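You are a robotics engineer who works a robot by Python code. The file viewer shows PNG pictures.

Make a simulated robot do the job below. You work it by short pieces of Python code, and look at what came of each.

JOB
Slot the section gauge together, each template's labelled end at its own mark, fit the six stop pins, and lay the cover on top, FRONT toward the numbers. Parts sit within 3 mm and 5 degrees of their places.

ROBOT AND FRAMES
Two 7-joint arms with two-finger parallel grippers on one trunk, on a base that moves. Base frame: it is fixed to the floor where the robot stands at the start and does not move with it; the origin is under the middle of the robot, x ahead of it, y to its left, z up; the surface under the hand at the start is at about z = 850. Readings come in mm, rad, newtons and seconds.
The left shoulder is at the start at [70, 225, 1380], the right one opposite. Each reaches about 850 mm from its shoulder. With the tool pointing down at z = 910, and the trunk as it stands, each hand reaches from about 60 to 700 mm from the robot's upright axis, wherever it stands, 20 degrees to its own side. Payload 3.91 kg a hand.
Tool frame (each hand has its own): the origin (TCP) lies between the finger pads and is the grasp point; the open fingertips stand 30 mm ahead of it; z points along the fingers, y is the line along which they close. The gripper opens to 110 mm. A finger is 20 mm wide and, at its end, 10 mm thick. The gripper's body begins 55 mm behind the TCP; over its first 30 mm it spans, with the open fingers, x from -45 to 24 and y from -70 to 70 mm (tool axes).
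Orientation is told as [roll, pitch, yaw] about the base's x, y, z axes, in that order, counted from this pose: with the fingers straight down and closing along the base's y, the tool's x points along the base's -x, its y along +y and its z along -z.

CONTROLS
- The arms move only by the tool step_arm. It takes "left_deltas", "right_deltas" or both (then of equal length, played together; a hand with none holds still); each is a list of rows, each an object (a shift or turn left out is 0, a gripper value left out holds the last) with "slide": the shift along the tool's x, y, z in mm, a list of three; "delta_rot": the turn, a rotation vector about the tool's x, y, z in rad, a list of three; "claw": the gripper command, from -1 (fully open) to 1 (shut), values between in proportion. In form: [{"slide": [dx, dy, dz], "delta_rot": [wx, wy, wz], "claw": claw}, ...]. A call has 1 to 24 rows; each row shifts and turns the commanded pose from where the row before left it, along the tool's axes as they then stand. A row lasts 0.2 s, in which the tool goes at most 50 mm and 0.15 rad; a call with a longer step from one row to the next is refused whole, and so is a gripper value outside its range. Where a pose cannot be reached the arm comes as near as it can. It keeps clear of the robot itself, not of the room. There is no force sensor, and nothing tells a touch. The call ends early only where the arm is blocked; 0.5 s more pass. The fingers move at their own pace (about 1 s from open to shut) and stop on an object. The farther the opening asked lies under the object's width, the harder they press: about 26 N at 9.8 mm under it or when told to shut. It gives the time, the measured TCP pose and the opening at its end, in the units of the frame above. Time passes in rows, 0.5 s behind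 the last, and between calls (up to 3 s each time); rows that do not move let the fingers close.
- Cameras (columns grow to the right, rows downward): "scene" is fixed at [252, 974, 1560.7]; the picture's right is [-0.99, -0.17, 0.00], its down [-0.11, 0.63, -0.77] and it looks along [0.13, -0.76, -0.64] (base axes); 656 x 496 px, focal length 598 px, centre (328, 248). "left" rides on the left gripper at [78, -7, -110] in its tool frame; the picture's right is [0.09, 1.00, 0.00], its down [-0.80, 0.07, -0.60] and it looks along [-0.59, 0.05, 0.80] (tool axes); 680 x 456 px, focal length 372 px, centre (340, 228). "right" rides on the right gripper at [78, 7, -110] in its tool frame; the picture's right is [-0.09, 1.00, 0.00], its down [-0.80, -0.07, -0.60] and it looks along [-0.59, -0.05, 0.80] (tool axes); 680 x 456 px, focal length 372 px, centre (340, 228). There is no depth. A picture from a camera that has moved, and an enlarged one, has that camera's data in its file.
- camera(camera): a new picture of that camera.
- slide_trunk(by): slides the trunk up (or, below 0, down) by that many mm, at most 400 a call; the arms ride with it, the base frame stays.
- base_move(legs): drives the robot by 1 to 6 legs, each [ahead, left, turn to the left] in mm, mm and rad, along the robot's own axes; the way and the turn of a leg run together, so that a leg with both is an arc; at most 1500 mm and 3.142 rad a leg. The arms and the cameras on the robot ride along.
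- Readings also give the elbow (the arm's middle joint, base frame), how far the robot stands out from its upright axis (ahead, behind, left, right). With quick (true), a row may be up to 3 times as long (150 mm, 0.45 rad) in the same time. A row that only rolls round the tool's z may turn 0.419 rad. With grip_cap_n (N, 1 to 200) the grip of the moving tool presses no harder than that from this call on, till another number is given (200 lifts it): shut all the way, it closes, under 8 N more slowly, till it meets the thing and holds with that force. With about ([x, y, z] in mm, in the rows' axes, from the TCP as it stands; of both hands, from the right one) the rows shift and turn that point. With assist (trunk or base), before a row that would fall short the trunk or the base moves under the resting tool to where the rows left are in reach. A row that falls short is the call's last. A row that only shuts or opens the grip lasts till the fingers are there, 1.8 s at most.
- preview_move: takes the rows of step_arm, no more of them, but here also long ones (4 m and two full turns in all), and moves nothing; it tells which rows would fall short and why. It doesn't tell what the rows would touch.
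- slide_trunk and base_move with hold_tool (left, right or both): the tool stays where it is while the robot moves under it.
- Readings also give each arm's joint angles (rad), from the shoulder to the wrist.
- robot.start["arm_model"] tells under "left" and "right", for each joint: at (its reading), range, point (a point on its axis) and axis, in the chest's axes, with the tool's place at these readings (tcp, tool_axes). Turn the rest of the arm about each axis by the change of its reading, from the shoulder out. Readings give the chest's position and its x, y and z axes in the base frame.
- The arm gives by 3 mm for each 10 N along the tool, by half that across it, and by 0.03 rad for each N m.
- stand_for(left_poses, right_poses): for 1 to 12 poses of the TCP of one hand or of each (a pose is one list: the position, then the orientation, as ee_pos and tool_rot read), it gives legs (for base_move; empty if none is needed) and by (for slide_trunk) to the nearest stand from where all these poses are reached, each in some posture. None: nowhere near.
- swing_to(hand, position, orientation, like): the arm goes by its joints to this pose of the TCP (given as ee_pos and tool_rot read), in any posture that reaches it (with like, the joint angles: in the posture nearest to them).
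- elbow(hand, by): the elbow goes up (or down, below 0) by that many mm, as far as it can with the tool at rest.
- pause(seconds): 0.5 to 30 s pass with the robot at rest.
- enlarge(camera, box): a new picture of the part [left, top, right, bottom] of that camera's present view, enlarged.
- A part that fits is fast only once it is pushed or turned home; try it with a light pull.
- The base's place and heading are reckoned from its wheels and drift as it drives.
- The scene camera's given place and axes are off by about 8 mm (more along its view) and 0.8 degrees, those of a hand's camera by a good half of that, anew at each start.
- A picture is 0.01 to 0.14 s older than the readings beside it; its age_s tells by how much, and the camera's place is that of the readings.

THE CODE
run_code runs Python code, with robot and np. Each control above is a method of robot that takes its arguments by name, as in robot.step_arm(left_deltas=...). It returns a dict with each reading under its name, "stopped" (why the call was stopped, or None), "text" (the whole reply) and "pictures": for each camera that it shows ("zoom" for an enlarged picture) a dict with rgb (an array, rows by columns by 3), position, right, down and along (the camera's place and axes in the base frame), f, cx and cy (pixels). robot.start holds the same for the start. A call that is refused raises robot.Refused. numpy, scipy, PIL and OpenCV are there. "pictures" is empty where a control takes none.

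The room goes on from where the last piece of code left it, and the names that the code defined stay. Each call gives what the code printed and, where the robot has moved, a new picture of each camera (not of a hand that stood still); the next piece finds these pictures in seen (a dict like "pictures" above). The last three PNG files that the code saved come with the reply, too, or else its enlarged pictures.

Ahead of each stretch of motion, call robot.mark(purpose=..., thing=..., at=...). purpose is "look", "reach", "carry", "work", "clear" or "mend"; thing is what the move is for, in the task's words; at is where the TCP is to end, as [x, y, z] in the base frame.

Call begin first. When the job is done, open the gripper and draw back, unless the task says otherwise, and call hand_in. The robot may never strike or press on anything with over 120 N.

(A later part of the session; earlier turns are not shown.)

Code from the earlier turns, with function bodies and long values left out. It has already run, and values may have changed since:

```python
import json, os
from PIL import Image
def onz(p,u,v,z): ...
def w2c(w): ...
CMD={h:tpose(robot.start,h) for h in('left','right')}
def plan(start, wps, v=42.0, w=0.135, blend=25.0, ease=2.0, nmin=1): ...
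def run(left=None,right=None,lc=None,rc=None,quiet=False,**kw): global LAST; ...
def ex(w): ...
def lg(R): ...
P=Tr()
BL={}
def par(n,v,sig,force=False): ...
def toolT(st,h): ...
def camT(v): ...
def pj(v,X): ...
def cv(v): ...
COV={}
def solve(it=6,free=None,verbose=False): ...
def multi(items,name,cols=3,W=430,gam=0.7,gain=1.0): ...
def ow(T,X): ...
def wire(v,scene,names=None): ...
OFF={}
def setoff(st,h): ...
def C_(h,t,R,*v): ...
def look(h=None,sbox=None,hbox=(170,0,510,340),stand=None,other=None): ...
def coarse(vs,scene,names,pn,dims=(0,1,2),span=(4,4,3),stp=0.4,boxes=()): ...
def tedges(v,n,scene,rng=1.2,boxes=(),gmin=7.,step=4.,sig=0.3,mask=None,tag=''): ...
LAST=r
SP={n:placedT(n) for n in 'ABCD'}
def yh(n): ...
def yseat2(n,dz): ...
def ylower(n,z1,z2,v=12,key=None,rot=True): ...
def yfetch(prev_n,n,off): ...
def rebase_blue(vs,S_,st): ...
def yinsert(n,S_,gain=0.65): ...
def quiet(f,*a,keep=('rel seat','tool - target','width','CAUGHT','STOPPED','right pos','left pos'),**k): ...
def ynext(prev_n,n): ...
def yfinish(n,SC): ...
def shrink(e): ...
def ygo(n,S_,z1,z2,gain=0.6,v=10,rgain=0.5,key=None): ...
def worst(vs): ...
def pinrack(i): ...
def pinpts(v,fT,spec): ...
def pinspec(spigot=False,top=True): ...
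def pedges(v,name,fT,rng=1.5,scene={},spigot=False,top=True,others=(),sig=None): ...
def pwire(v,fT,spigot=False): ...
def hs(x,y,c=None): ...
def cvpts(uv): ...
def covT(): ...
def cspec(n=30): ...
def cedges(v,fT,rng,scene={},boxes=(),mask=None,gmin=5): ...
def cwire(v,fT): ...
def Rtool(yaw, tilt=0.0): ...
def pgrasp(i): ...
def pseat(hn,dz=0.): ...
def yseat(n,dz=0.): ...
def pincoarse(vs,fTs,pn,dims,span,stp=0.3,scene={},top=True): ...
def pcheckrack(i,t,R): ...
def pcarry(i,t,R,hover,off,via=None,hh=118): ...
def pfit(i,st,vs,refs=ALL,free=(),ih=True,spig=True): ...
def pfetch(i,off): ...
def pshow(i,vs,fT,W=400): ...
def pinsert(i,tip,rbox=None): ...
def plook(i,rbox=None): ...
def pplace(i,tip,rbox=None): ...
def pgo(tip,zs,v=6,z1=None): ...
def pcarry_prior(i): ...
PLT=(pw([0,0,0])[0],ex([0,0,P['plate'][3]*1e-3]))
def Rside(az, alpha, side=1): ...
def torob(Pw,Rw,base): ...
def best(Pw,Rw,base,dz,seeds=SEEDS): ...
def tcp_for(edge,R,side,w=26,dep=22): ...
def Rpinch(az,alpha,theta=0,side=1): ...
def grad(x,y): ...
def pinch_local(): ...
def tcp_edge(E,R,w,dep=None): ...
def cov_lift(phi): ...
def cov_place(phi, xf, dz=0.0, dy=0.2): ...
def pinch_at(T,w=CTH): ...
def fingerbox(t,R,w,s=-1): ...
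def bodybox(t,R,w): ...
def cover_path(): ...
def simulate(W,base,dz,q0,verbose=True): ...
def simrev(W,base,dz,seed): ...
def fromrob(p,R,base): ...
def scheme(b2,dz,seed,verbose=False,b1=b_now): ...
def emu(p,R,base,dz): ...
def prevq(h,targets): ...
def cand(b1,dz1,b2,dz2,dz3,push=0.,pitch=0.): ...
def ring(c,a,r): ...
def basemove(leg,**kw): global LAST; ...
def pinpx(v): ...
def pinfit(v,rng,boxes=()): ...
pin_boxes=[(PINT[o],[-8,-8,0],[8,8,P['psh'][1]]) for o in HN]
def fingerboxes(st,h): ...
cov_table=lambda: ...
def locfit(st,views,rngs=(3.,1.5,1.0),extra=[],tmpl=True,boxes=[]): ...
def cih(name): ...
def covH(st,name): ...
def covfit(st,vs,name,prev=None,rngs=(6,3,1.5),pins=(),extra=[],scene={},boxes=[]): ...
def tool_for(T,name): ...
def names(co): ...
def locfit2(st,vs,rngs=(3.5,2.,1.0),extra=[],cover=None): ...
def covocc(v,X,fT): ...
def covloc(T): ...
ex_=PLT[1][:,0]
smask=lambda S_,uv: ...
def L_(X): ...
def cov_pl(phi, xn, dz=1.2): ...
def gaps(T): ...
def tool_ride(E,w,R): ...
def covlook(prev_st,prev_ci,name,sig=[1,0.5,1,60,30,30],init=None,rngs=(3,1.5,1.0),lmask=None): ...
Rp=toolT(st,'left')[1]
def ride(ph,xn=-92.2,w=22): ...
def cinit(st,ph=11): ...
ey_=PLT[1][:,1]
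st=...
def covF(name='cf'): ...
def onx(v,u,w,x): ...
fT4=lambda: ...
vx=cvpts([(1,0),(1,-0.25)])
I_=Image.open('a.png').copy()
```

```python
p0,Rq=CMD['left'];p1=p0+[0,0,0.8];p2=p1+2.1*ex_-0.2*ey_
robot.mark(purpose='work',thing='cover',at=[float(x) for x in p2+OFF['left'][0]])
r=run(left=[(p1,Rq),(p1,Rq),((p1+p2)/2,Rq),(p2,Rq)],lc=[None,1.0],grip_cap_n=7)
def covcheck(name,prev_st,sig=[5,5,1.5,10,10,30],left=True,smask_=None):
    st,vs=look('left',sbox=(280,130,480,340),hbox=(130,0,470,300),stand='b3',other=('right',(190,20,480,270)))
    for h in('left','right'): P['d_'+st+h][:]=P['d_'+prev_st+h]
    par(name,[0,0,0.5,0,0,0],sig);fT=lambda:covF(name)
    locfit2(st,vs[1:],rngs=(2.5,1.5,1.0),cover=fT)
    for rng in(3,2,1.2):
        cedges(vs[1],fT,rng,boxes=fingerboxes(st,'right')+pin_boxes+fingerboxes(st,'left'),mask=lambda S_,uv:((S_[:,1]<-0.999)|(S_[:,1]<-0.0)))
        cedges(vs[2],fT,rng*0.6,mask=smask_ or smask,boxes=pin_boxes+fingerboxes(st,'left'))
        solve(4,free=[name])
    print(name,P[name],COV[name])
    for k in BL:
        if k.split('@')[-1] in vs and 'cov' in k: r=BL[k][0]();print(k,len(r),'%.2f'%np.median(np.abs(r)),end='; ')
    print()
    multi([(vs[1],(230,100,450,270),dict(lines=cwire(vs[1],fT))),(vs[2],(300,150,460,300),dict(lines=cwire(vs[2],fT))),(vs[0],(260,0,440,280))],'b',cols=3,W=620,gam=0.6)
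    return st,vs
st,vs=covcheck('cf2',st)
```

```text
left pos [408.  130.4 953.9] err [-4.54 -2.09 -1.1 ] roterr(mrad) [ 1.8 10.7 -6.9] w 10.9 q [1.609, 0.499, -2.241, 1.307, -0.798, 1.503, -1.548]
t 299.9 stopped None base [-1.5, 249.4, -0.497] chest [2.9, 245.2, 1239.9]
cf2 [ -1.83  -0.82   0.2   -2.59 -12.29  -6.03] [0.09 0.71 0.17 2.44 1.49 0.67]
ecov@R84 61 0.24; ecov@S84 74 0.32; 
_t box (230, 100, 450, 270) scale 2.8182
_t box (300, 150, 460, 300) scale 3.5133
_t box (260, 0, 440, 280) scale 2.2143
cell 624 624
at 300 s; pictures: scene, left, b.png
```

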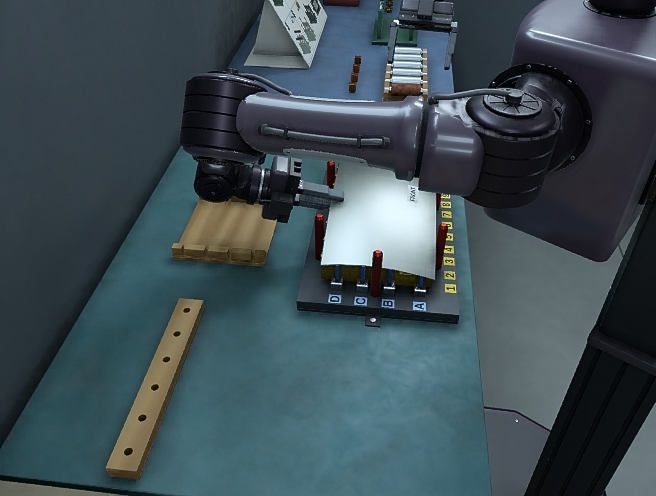

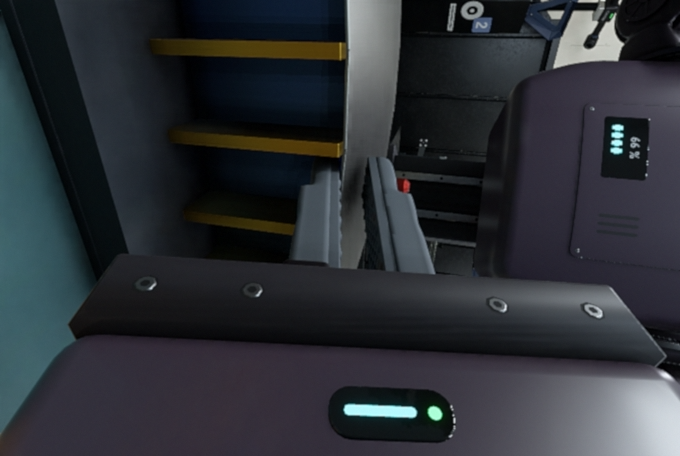

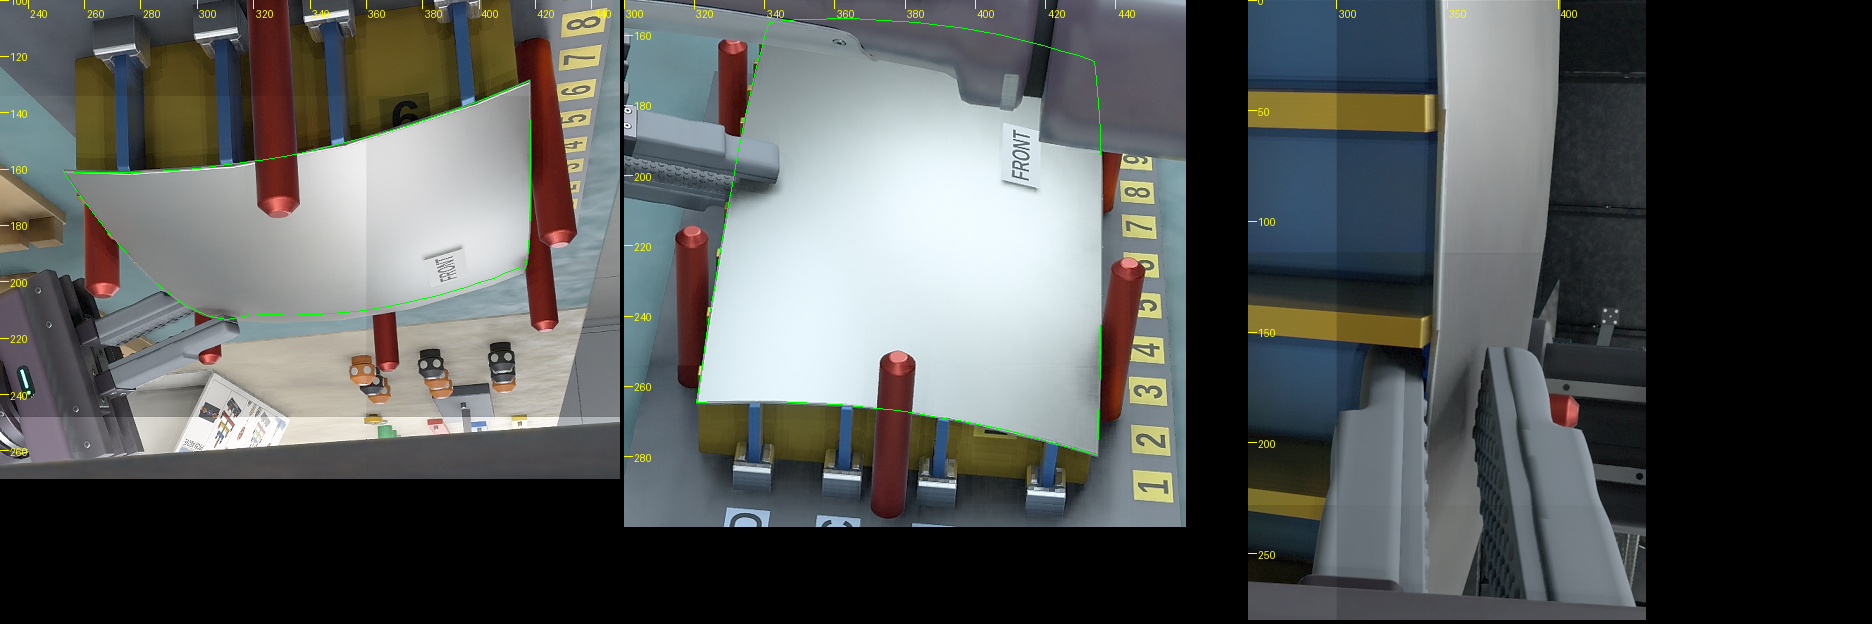

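```python
def handfit(st,v,fT):
    coarse([v],SP,['6','5','4'],'d_'+st+'left',span=(4,4,3),stp=0.4,boxes=fingerboxes(st,'left'))
    for rng in(2.5,1.5,1.0):
        for n in['6','5','4']: tedges(v,n,SP,rng,fingerboxes(st,'left'),sig=0.5,mask=lambda X,uv:(L_(X)[:,0]>70)&(uv[:,1]<250)&(~covocc(v,X,fT)))
        for n in 'ABCD123789': BL.pop('e'+n+'@'+v,None)
        solve(4,free=['d_'+st+'left'])
    t,R=toolT(st,'left');print(st,'tool local',L_(t)[0],'rot',lg(R@Rp.T)*1e3,COV['d_'+st+'left'],'cmd',)
handfit('s83','L83',covF);handfit(st,vs[0],lambda:covF('cf2'))
print((covloc(covF())-covloc(PLT)).round(1).tolist());print((covloc(covF('cf2'))-covloc(PLT)).round(1).tolist())
multi([('L83',(300,20,400,260),dict(lines=wire('L83',SP,['6','5','4']))),(vs[0],(300,20,400,260),dict(lines=wire(vs[0],SP,['6','5','4']))),('S83',(312,205,342,275)),(vs[2],(312,205,342,275)),('S83',(425,215,455,285),dict(pts=pinpx('S83'))),(vs[2],(425,215,455,285),dict(pts=pinpx(vs[2])))],'a',cols=6,W=680,gam=0.6)
```

```text
coarse d_s83left [-1.2  0.4 -0.6] score 0.46 mean 0.23
s83 tool local [99.78 22.15 79.21] rot [1.24 1.8  0.85] [0.14 0.04 0.11 0.76 1.14 1.13] cmd
coarse d_s84left [ 0.4  0.4 -3. ] score 0.48 mean 0.23
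s84 tool local [99.98 21.23 81.55] rot [ 4.72  5.7  -5.37] [0.14 0.04 0.11 0.78 1.14 1.15] cmd
[[-2.2, 0.7, -0.0], [-2.4, 0.7, -0.2], [-2.4, 0.8, 0.5], [-2.3, 0.8, 0.6], [-2.3, 0.7, -0.0], [-2.4, 0.7, -0.1], [-2.3, 0.8, 0.3], [-2.4, 0.8, 0.2], [-2.3, 0.8, 0.6], [-2.4, 0.8, 0.5]]
[[-3.4, -0.1, -0.5], [-1.3, -0.2, -1.3], [-1.4, -1.3, 0.9], [-3.5, -1.2, 1.7], [-3.1, -0.1, -0.7], [-2.0, -0.1, -1.2], [-3.6, -0.6, 0.6], [-1.5, -0.7, -0.2], [-3.2, -1.2, 1.5], [-2.1, -1.2, 1.1]]
_t box (300, 20, 400, 260) scale 2.8333
_t box (300, 20, 400, 260) scale 2.8333
_t box (312, 205, 342, 275) scale 9.7143
_t box (312, 205, 342, 275) scale 9.7143
_t box (425, 215, 455, 285) scale 9.7143
_t box (425, 215, 455, 285) scale 9.7143
cell 295 684
at 300 s; pictures: a.png
```

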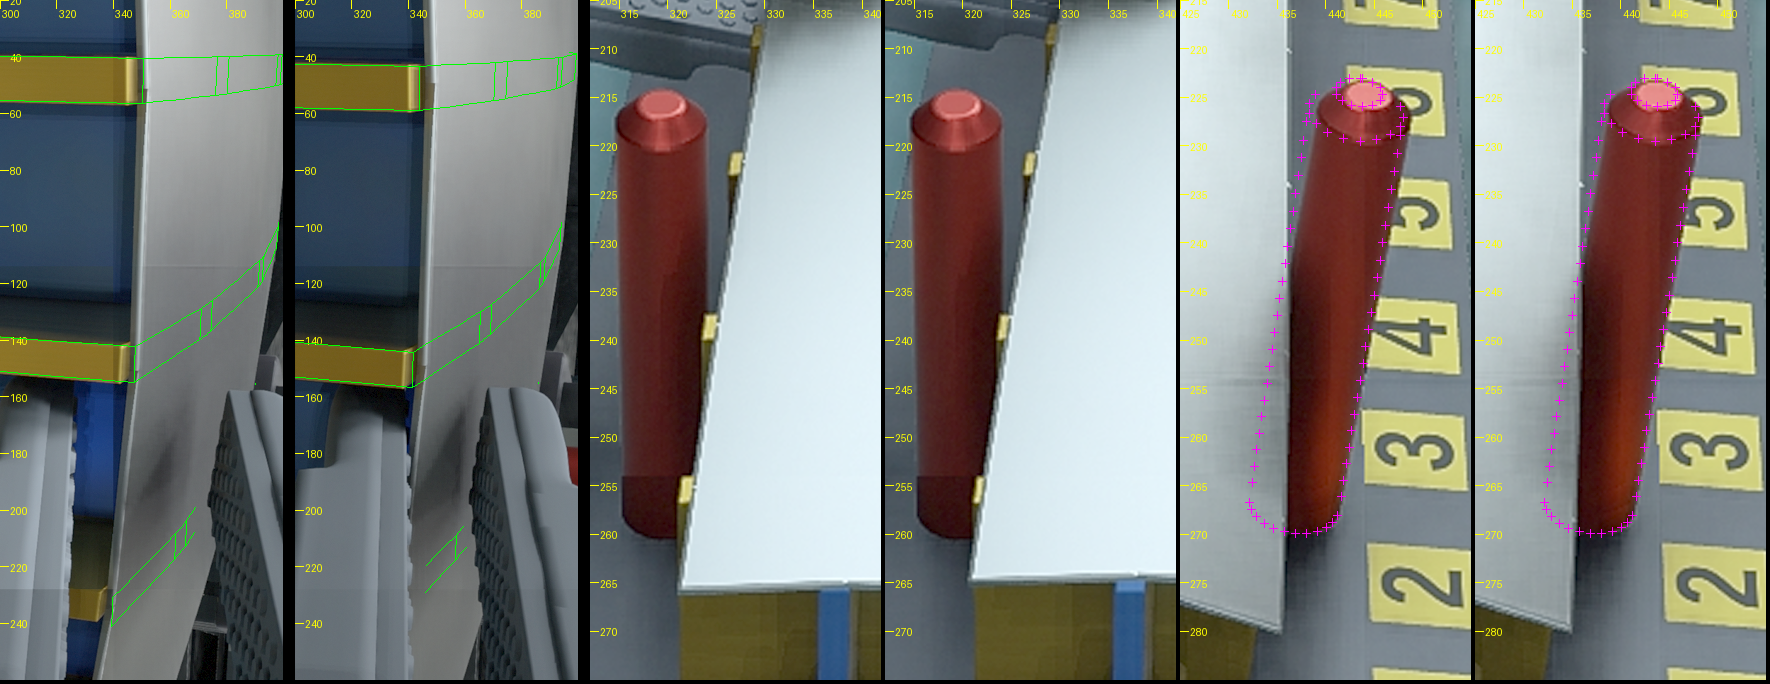

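```python
p0,Rq=CMD['left'];p2=p0+2.5*ex_+0.8*ey_-[0,0,0.6];R2=ex([0,0,0.005])@Rq
robot.mark(purpose='work',thing='cover',at=[float(x) for x in toolT(st,'left')[0]+p2-p0])
r=run(left=[((p0+p2)/2,ex([0,0,0.0025])@Rq),(p2,R2)],grip_cap_n=7)
st,vs=covcheck('cf3',st);handfit(st,vs[0],lambda:covF('cf3'))
print((covloc(covF('cf3'))-covloc(PLT)).round(1).tolist())
```

```text
left pos [410.9 131.3 953.6] err [-4.09 -2.13 -0.8 ] roterr(mrad) [ -0.5  12.3 -10.1] w 11.0 q [1.611, 0.497, -2.248, 1.3, -0.794, 1.51, -1.55]
t 300.7 stopped None base [-1.5, 249.4, -0.497] chest [3.0, 245.1, 1239.9]
cf3 [-0.33 -0.77  0.14 -4.78 -6.63 -5.77] [0.09 0.68 0.16 2.34 1.49 0.64]
ecov@R85 71 0.24; ecov@S85 80 0.49; 
_t box (230, 100, 450, 270) scale 2.8182
_t box (300, 150, 460, 300) scale 3.5133
_t box (260, 0, 440, 280) scale 2.2143
cell 624 624
coarse d_s85left [-0.4  0.8 -3. ] score 0.48 mean 0.23
s85 tool local [101.82  21.81  80.58] rot [ 4.62  7.79 -3.9 ] [0.14 0.04 0.12 0.78 1.15 1.15] cmd
[[-1.5, 0.0, 0.3], [0.3, -0.1, -1.2], [0.3, -1.1, 0.0], [-1.6, -1.0, 1.5], [-1.2, 0.1, -0.1], [-0.2, 0.0, -0.9], [-1.7, -0.4, 0.9], [0.2, -0.5, -0.6], [-1.3, -0.9, 1.2], [-0.3, -1.0, 0.3]]
at 301 s; pictures: scene, b.png
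```

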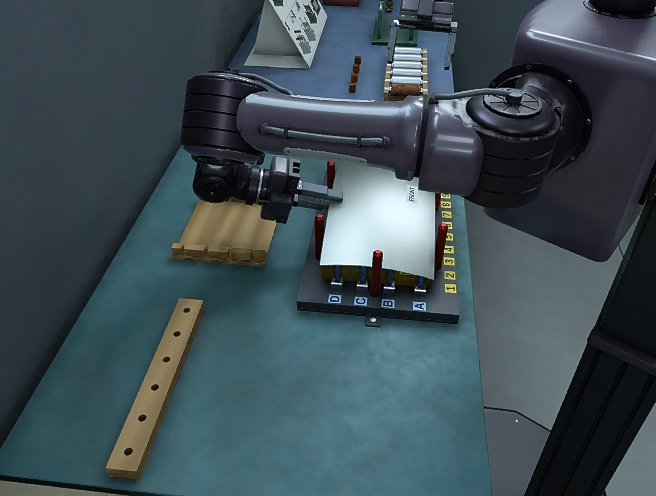

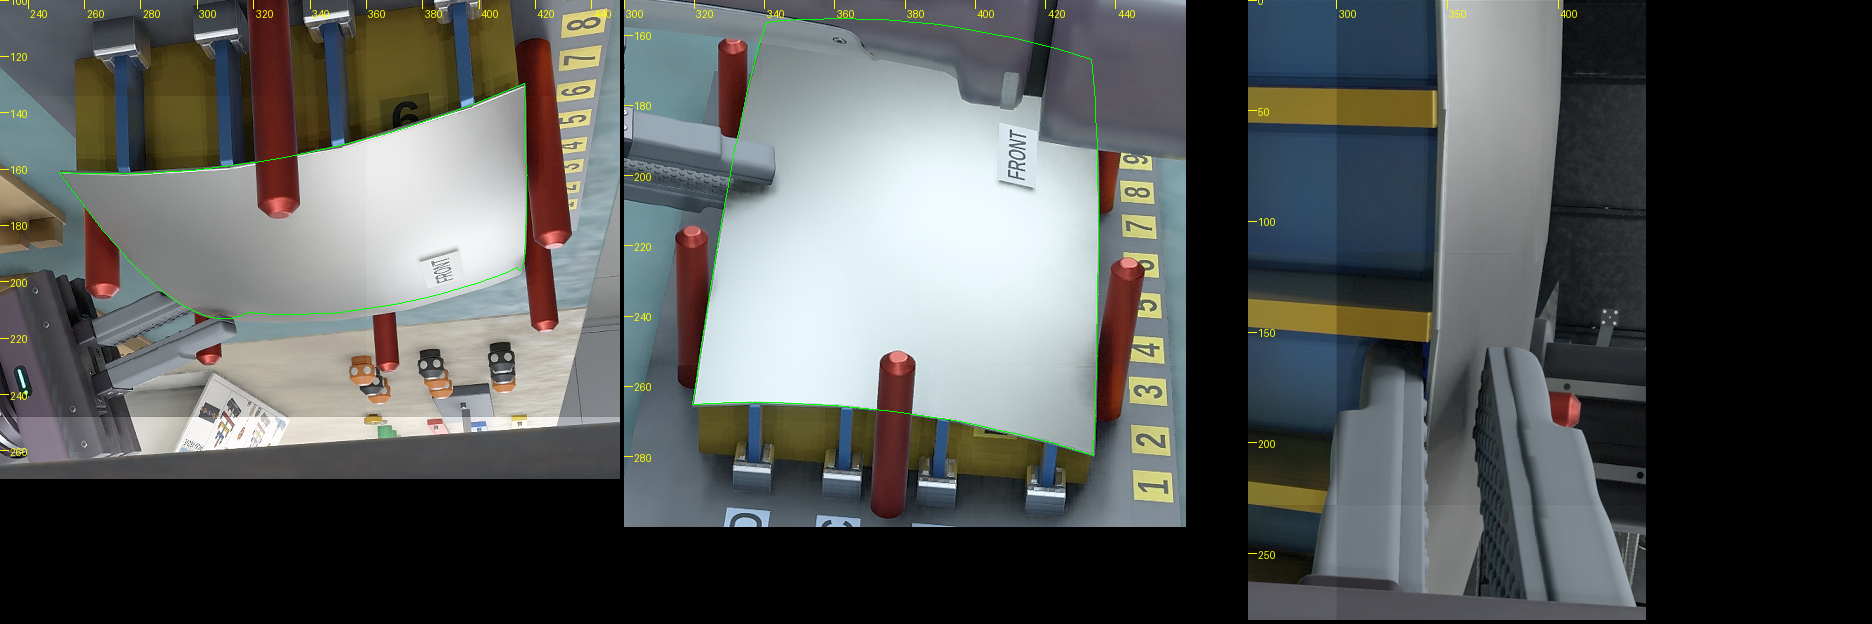

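```python
robot.mark(purpose='clear',thing='cover',at=[float(x) for x in toolT(st,'left')[0]-Rp[:,2]*70+[0,0,100]])
r=run(left=[CMD['left']],lc=w2c(23),grip_cap_n=200)
st,vs=covcheck('cf4',st);handfit(st,vs[0],lambda:covF('cf4'))
print((covloc(covF('cf4'))-covloc(PLT)).round(1).tolist());setoff(st,'left')
t_,R_=toolT(st,'left');Wo=[(t_-R_[:,2]*55,R_,14),(t_-R_[:,2]*75+[0,0,110],R_,35)]
print(prevq('left',[C_('left',*w[:2]) for w in Wo])['text'][:400])
```

```text
left pos [410.5 132.2 954.6] err [-4.49 -1.23  0.2 ] roterr(mrad) [-7.   3.9  0.7] w 23.1 q [1.613, 0.511, -2.239, 1.311, -0.796, 1.496, -1.55]
t 301.5 stopped None base [-1.4, 249.4, -0.497] chest [3.2, 244.5, 1239.9]
cf4 [ 0.11 -0.18  0.05 -4.77 -2.64 -1.08] [0.09 0.68 0.16 2.36 1.5  0.65]
ecov@R86 69 0.25; ecov@S86 80 0.53; 
_t box (230, 100, 450, 270) scale 2.8182
_t box (300, 150, 460, 300) scale 3.5133
_t box (260, 0, 440, 280) scale 2.2143
cell 624 624
coarse d_s86left [ 0.8  1.2 -3. ] score 0.45 mean 0.22
s86 tool local [103.33  22.84  80.81] rot [-0.52 -1.39  6.49] [0.14 0.04 0.16 0.76 1.17 1.14] cmd
[[-0.2, 0.2, 0.5], [0.2, 0.1, -0.9], [0.2, -0.1, -0.4], [-0.2, 0.0, 1.0], [-0.1, 0.2, 0.2], [0.1, 0.2, -0.6], [-0.2, 0.1, 0.8], [0.1, 0.1, -0.7], [-0.2, 0.1, 0.7], [0.0, 0.0, -0.1]]
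off left [-2.78 -2.86 -3.27] [-5.8  2.6 -6.8]
every row is in reach
at 302 s; pictures: scene, left, b.png
```

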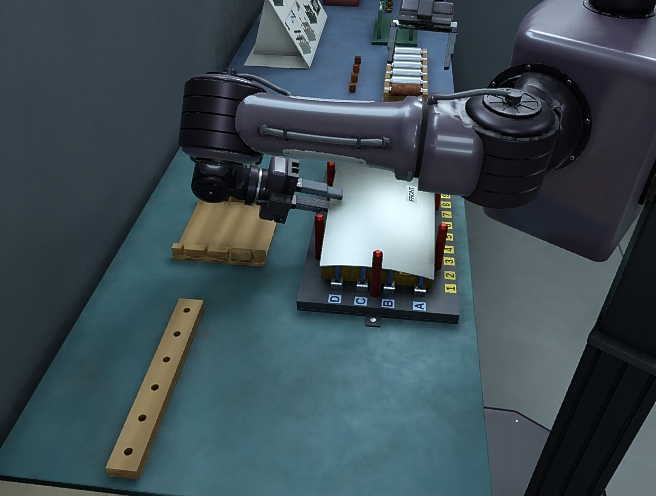

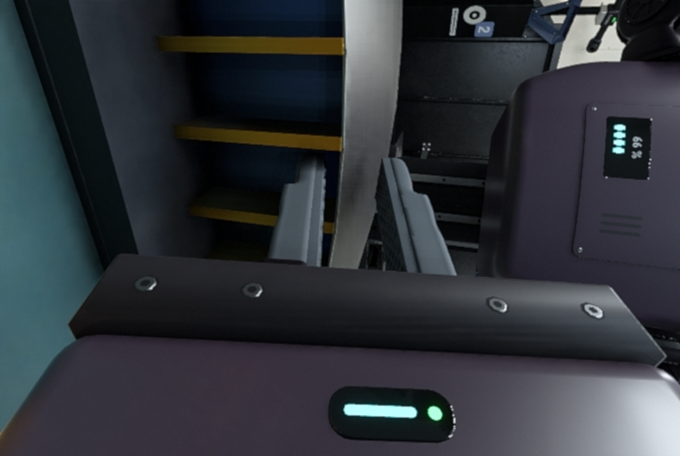

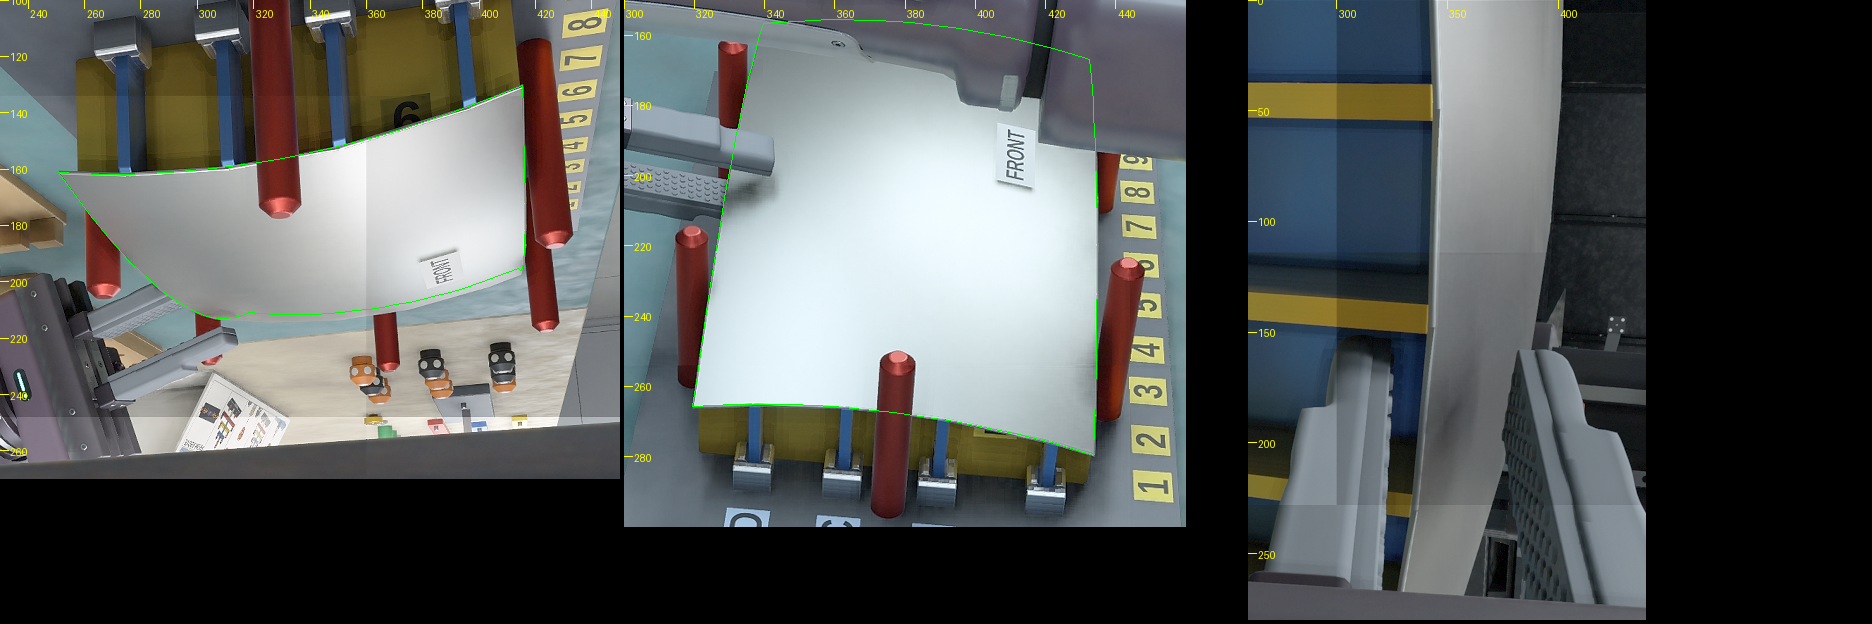

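```python
p_=cv(vs[2]);print([onz(p_,u,w,850).round() for u,w in[(210,100),(100,272),(3,425)]])
for w in Wo: print(w[0].round(),'wrist',(w[0]-R_[:,2]*190).round())
print(LAST['left_elbow'],LAST['stands out'])
```

```text
[array([ 806., -395.,  850.]), array([784., 274., 850.]), array([772., 584., 850.])]
[464. 143. 965.] wrist [ 643.  184. 1015.]
[ 483.  147. 1081.] wrist [ 661.  189. 1130.]
[468.4, 400.1, 1239.7] [615.0, 265.0, 438.0, 508.0]
at 302 s; pictures: none, as the robot has not moved
```

```python
Wo=[(t_-R_[:,2]*52,R_,14),(t_-R_[:,2]*66+[0,0,115],R_,35)]
robot.mark(purpose='clear',thing='cover',at=[float(x) for x in Wo[-1][0]])
ps=plan(CMD['left'],[C_('left',*w) for w in Wo],blend=14)
lc=[-1.0 if p[0][2]-CMD['left'][0][2]>45 else None for p in ps];print(lc)
r=run(left=ps,lc=lc)
st,vs=covcheck('cf5',st,smask_=lambda S_,uv:(uv[:,1]>175+np.maximum(uv[:,0]-335,0)*0.33))
print((covloc(covF('cf5'))-covloc(PLT)).round(1).tolist())
```

```text
[None, None, None, None, None, None, -1.0, -1.0, -1.0, -1.0]
left pos [ 474.2  147.3 1085.4] err [-2.85 -0.61 -1.17] roterr(mrad) [-4.7  2.3 -5.1] w 109.9 q [1.948, 0.527, -2.405, 1.304, -0.703, 1.785, -1.403]
t 304.0 stopped None base [-1.5, 249.4, -0.497] chest [3.0, 244.7, 1239.8]
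cf5 [ 0.15 -0.43  0.02 -5.73 -2.66 -1.12] [0.09 0.67 0.16 2.31 1.47 0.65]
ecov@R87 71 0.20; ecov@S87 82 0.51; 
_t box (230, 100, 450, 270) scale 2.8182
_t box (300, 150, 460, 300) scale 3.5133
_t box (260, 0, 440, 280) scale 2.2143
cell 624 624
[[-0.2, -0.0, 0.7], [0.2, -0.1, -1.1], [0.2, -0.3, -0.6], [-0.2, -0.2, 1.2], [-0.1, 0.0, 0.3], [0.1, -0.0, -0.7], [-0.2, -0.1, 0.9], [0.2, -0.1, -0.9], [-0.1, -0.1, 0.8], [0.1, -0.2, -0.2]]
at 304 s; pictures: scene, left, b.png
```

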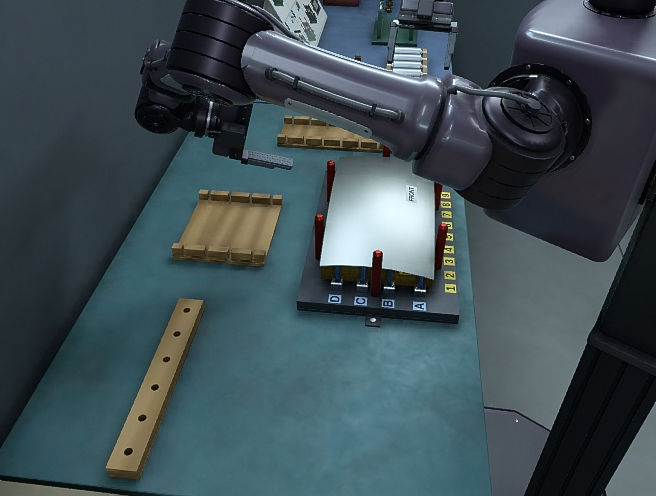

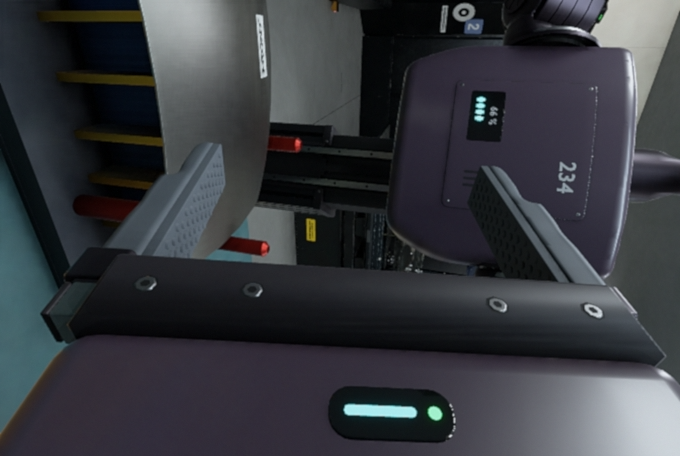

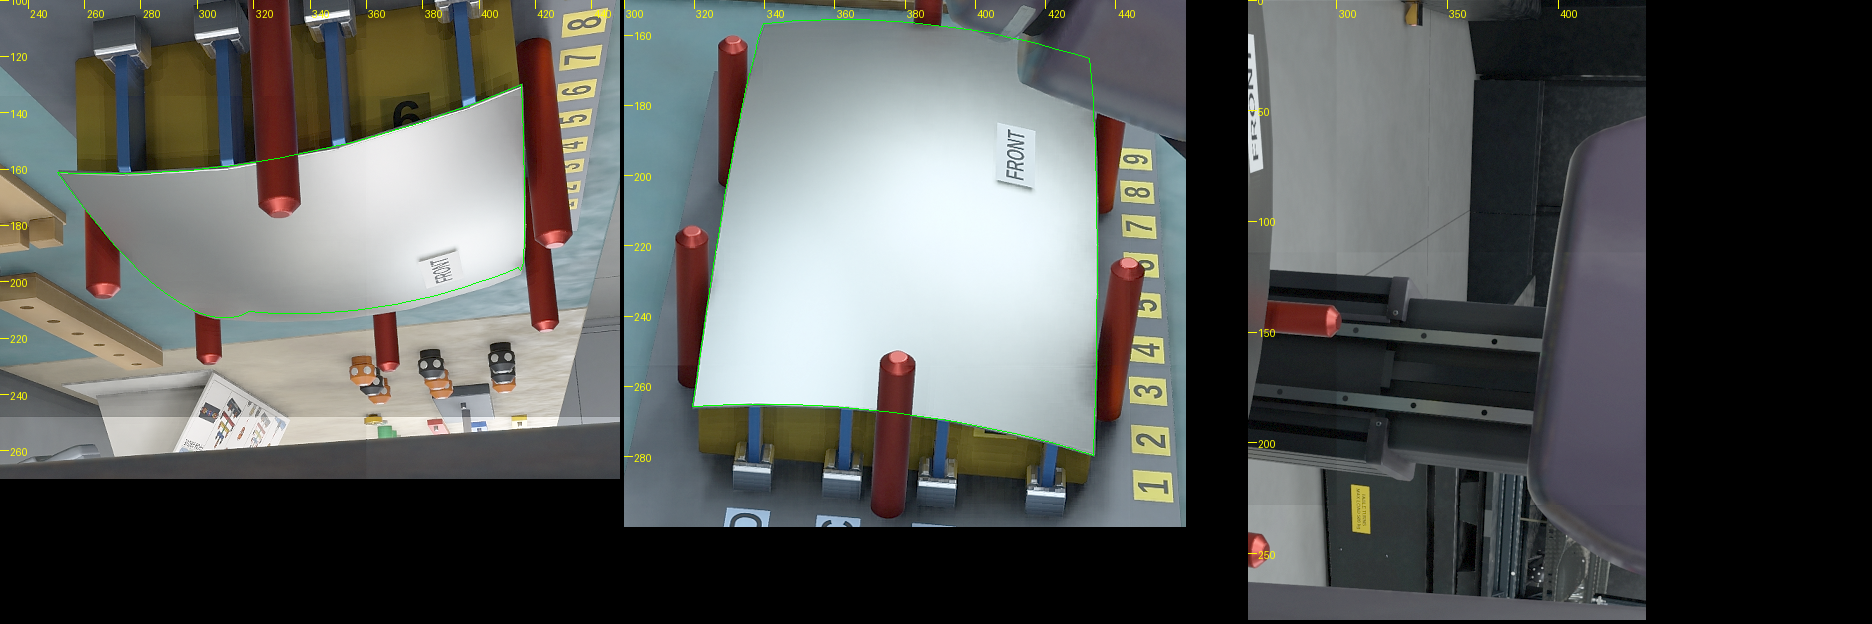

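```python
multi([(vs[1],(230,70,450,230),dict(pts=pinpx(vs[1]))),(vs[2],(300,140,460,310),dict(pts=pinpx(vs[2])))],'b',cols=2,W=800,gam=0.6)
for k in BL:
    if k.endswith('@'+vs[1]): r_=BL[k][0]();print(k,len(r_),'%.2f'%np.median(np.abs(r_)),end='; ')
print(LAST['left_width'],LAST['right_width'])
```

```text
_t box (230, 70, 450, 230) scale 3.6364
_t box (300, 140, 460, 310) scale 4.7059
cell 804 804
eA@R87 38 0.32; eB@R87 34 0.31; eC@R87 42 0.32; eD@R87 30 0.31; e9@R87 52 0.34; e2@R87 19 0.64; e8@R87 3 0.53; e7@R87 3 0.69; e4@R87 19 0.99; e6@R87 10 0.94; e5@R87 7 1.57; pshR@R87 81 0.51; pshFR@R87 69 0.27; pshBR@R87 39 0.38; pshFL@R87 42 0.24; pshBL@R87 38 0.25; pshL@R87 39 0.39; ecov@R87 71 0.20; 109.9 110.3
at 304 s; pictures: b.png
```

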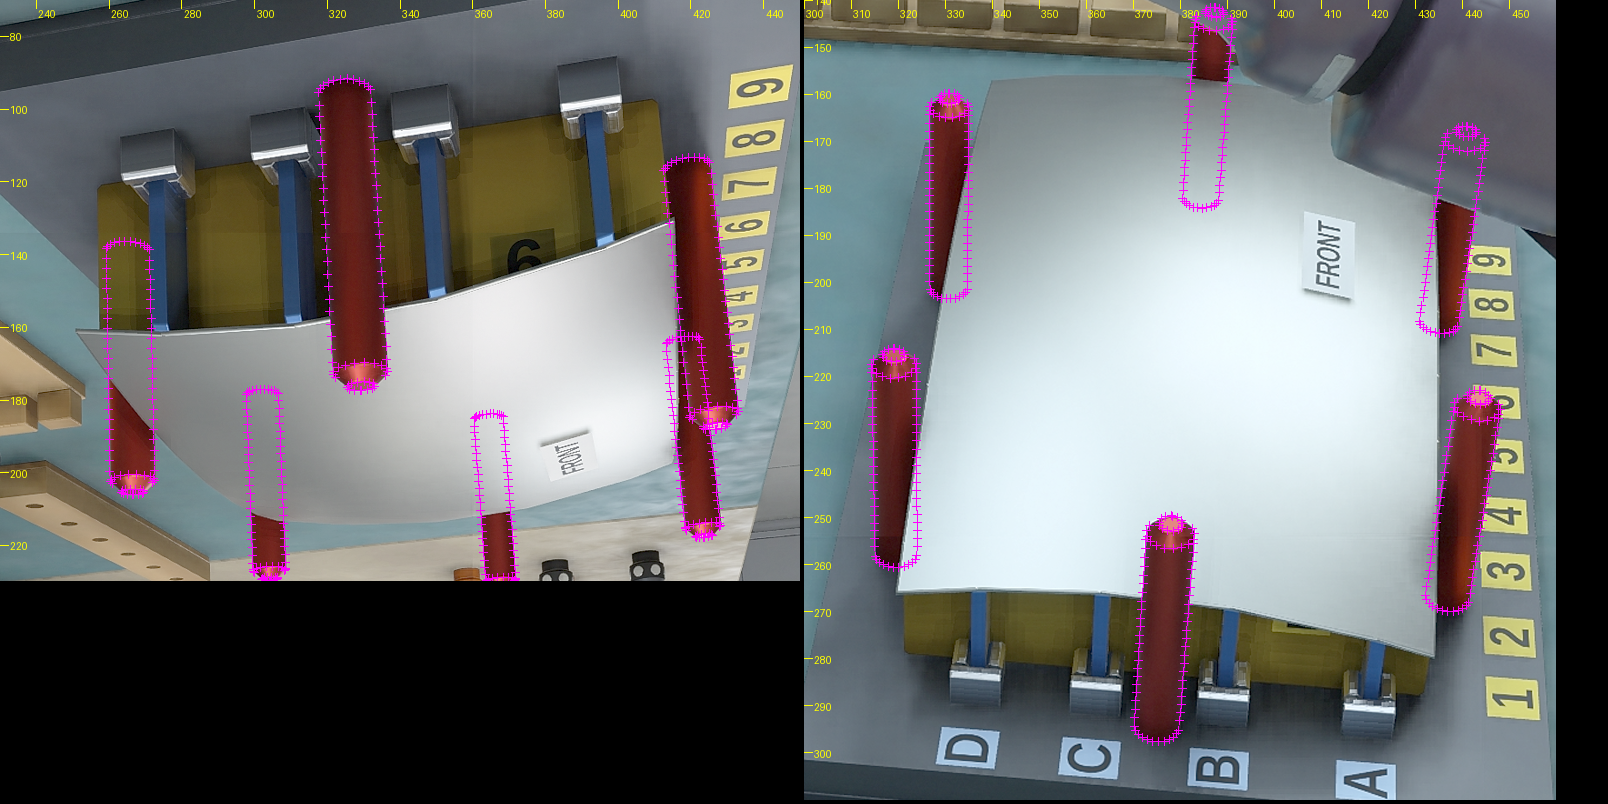

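Request:
hand_in()

```text
Handed in.
```

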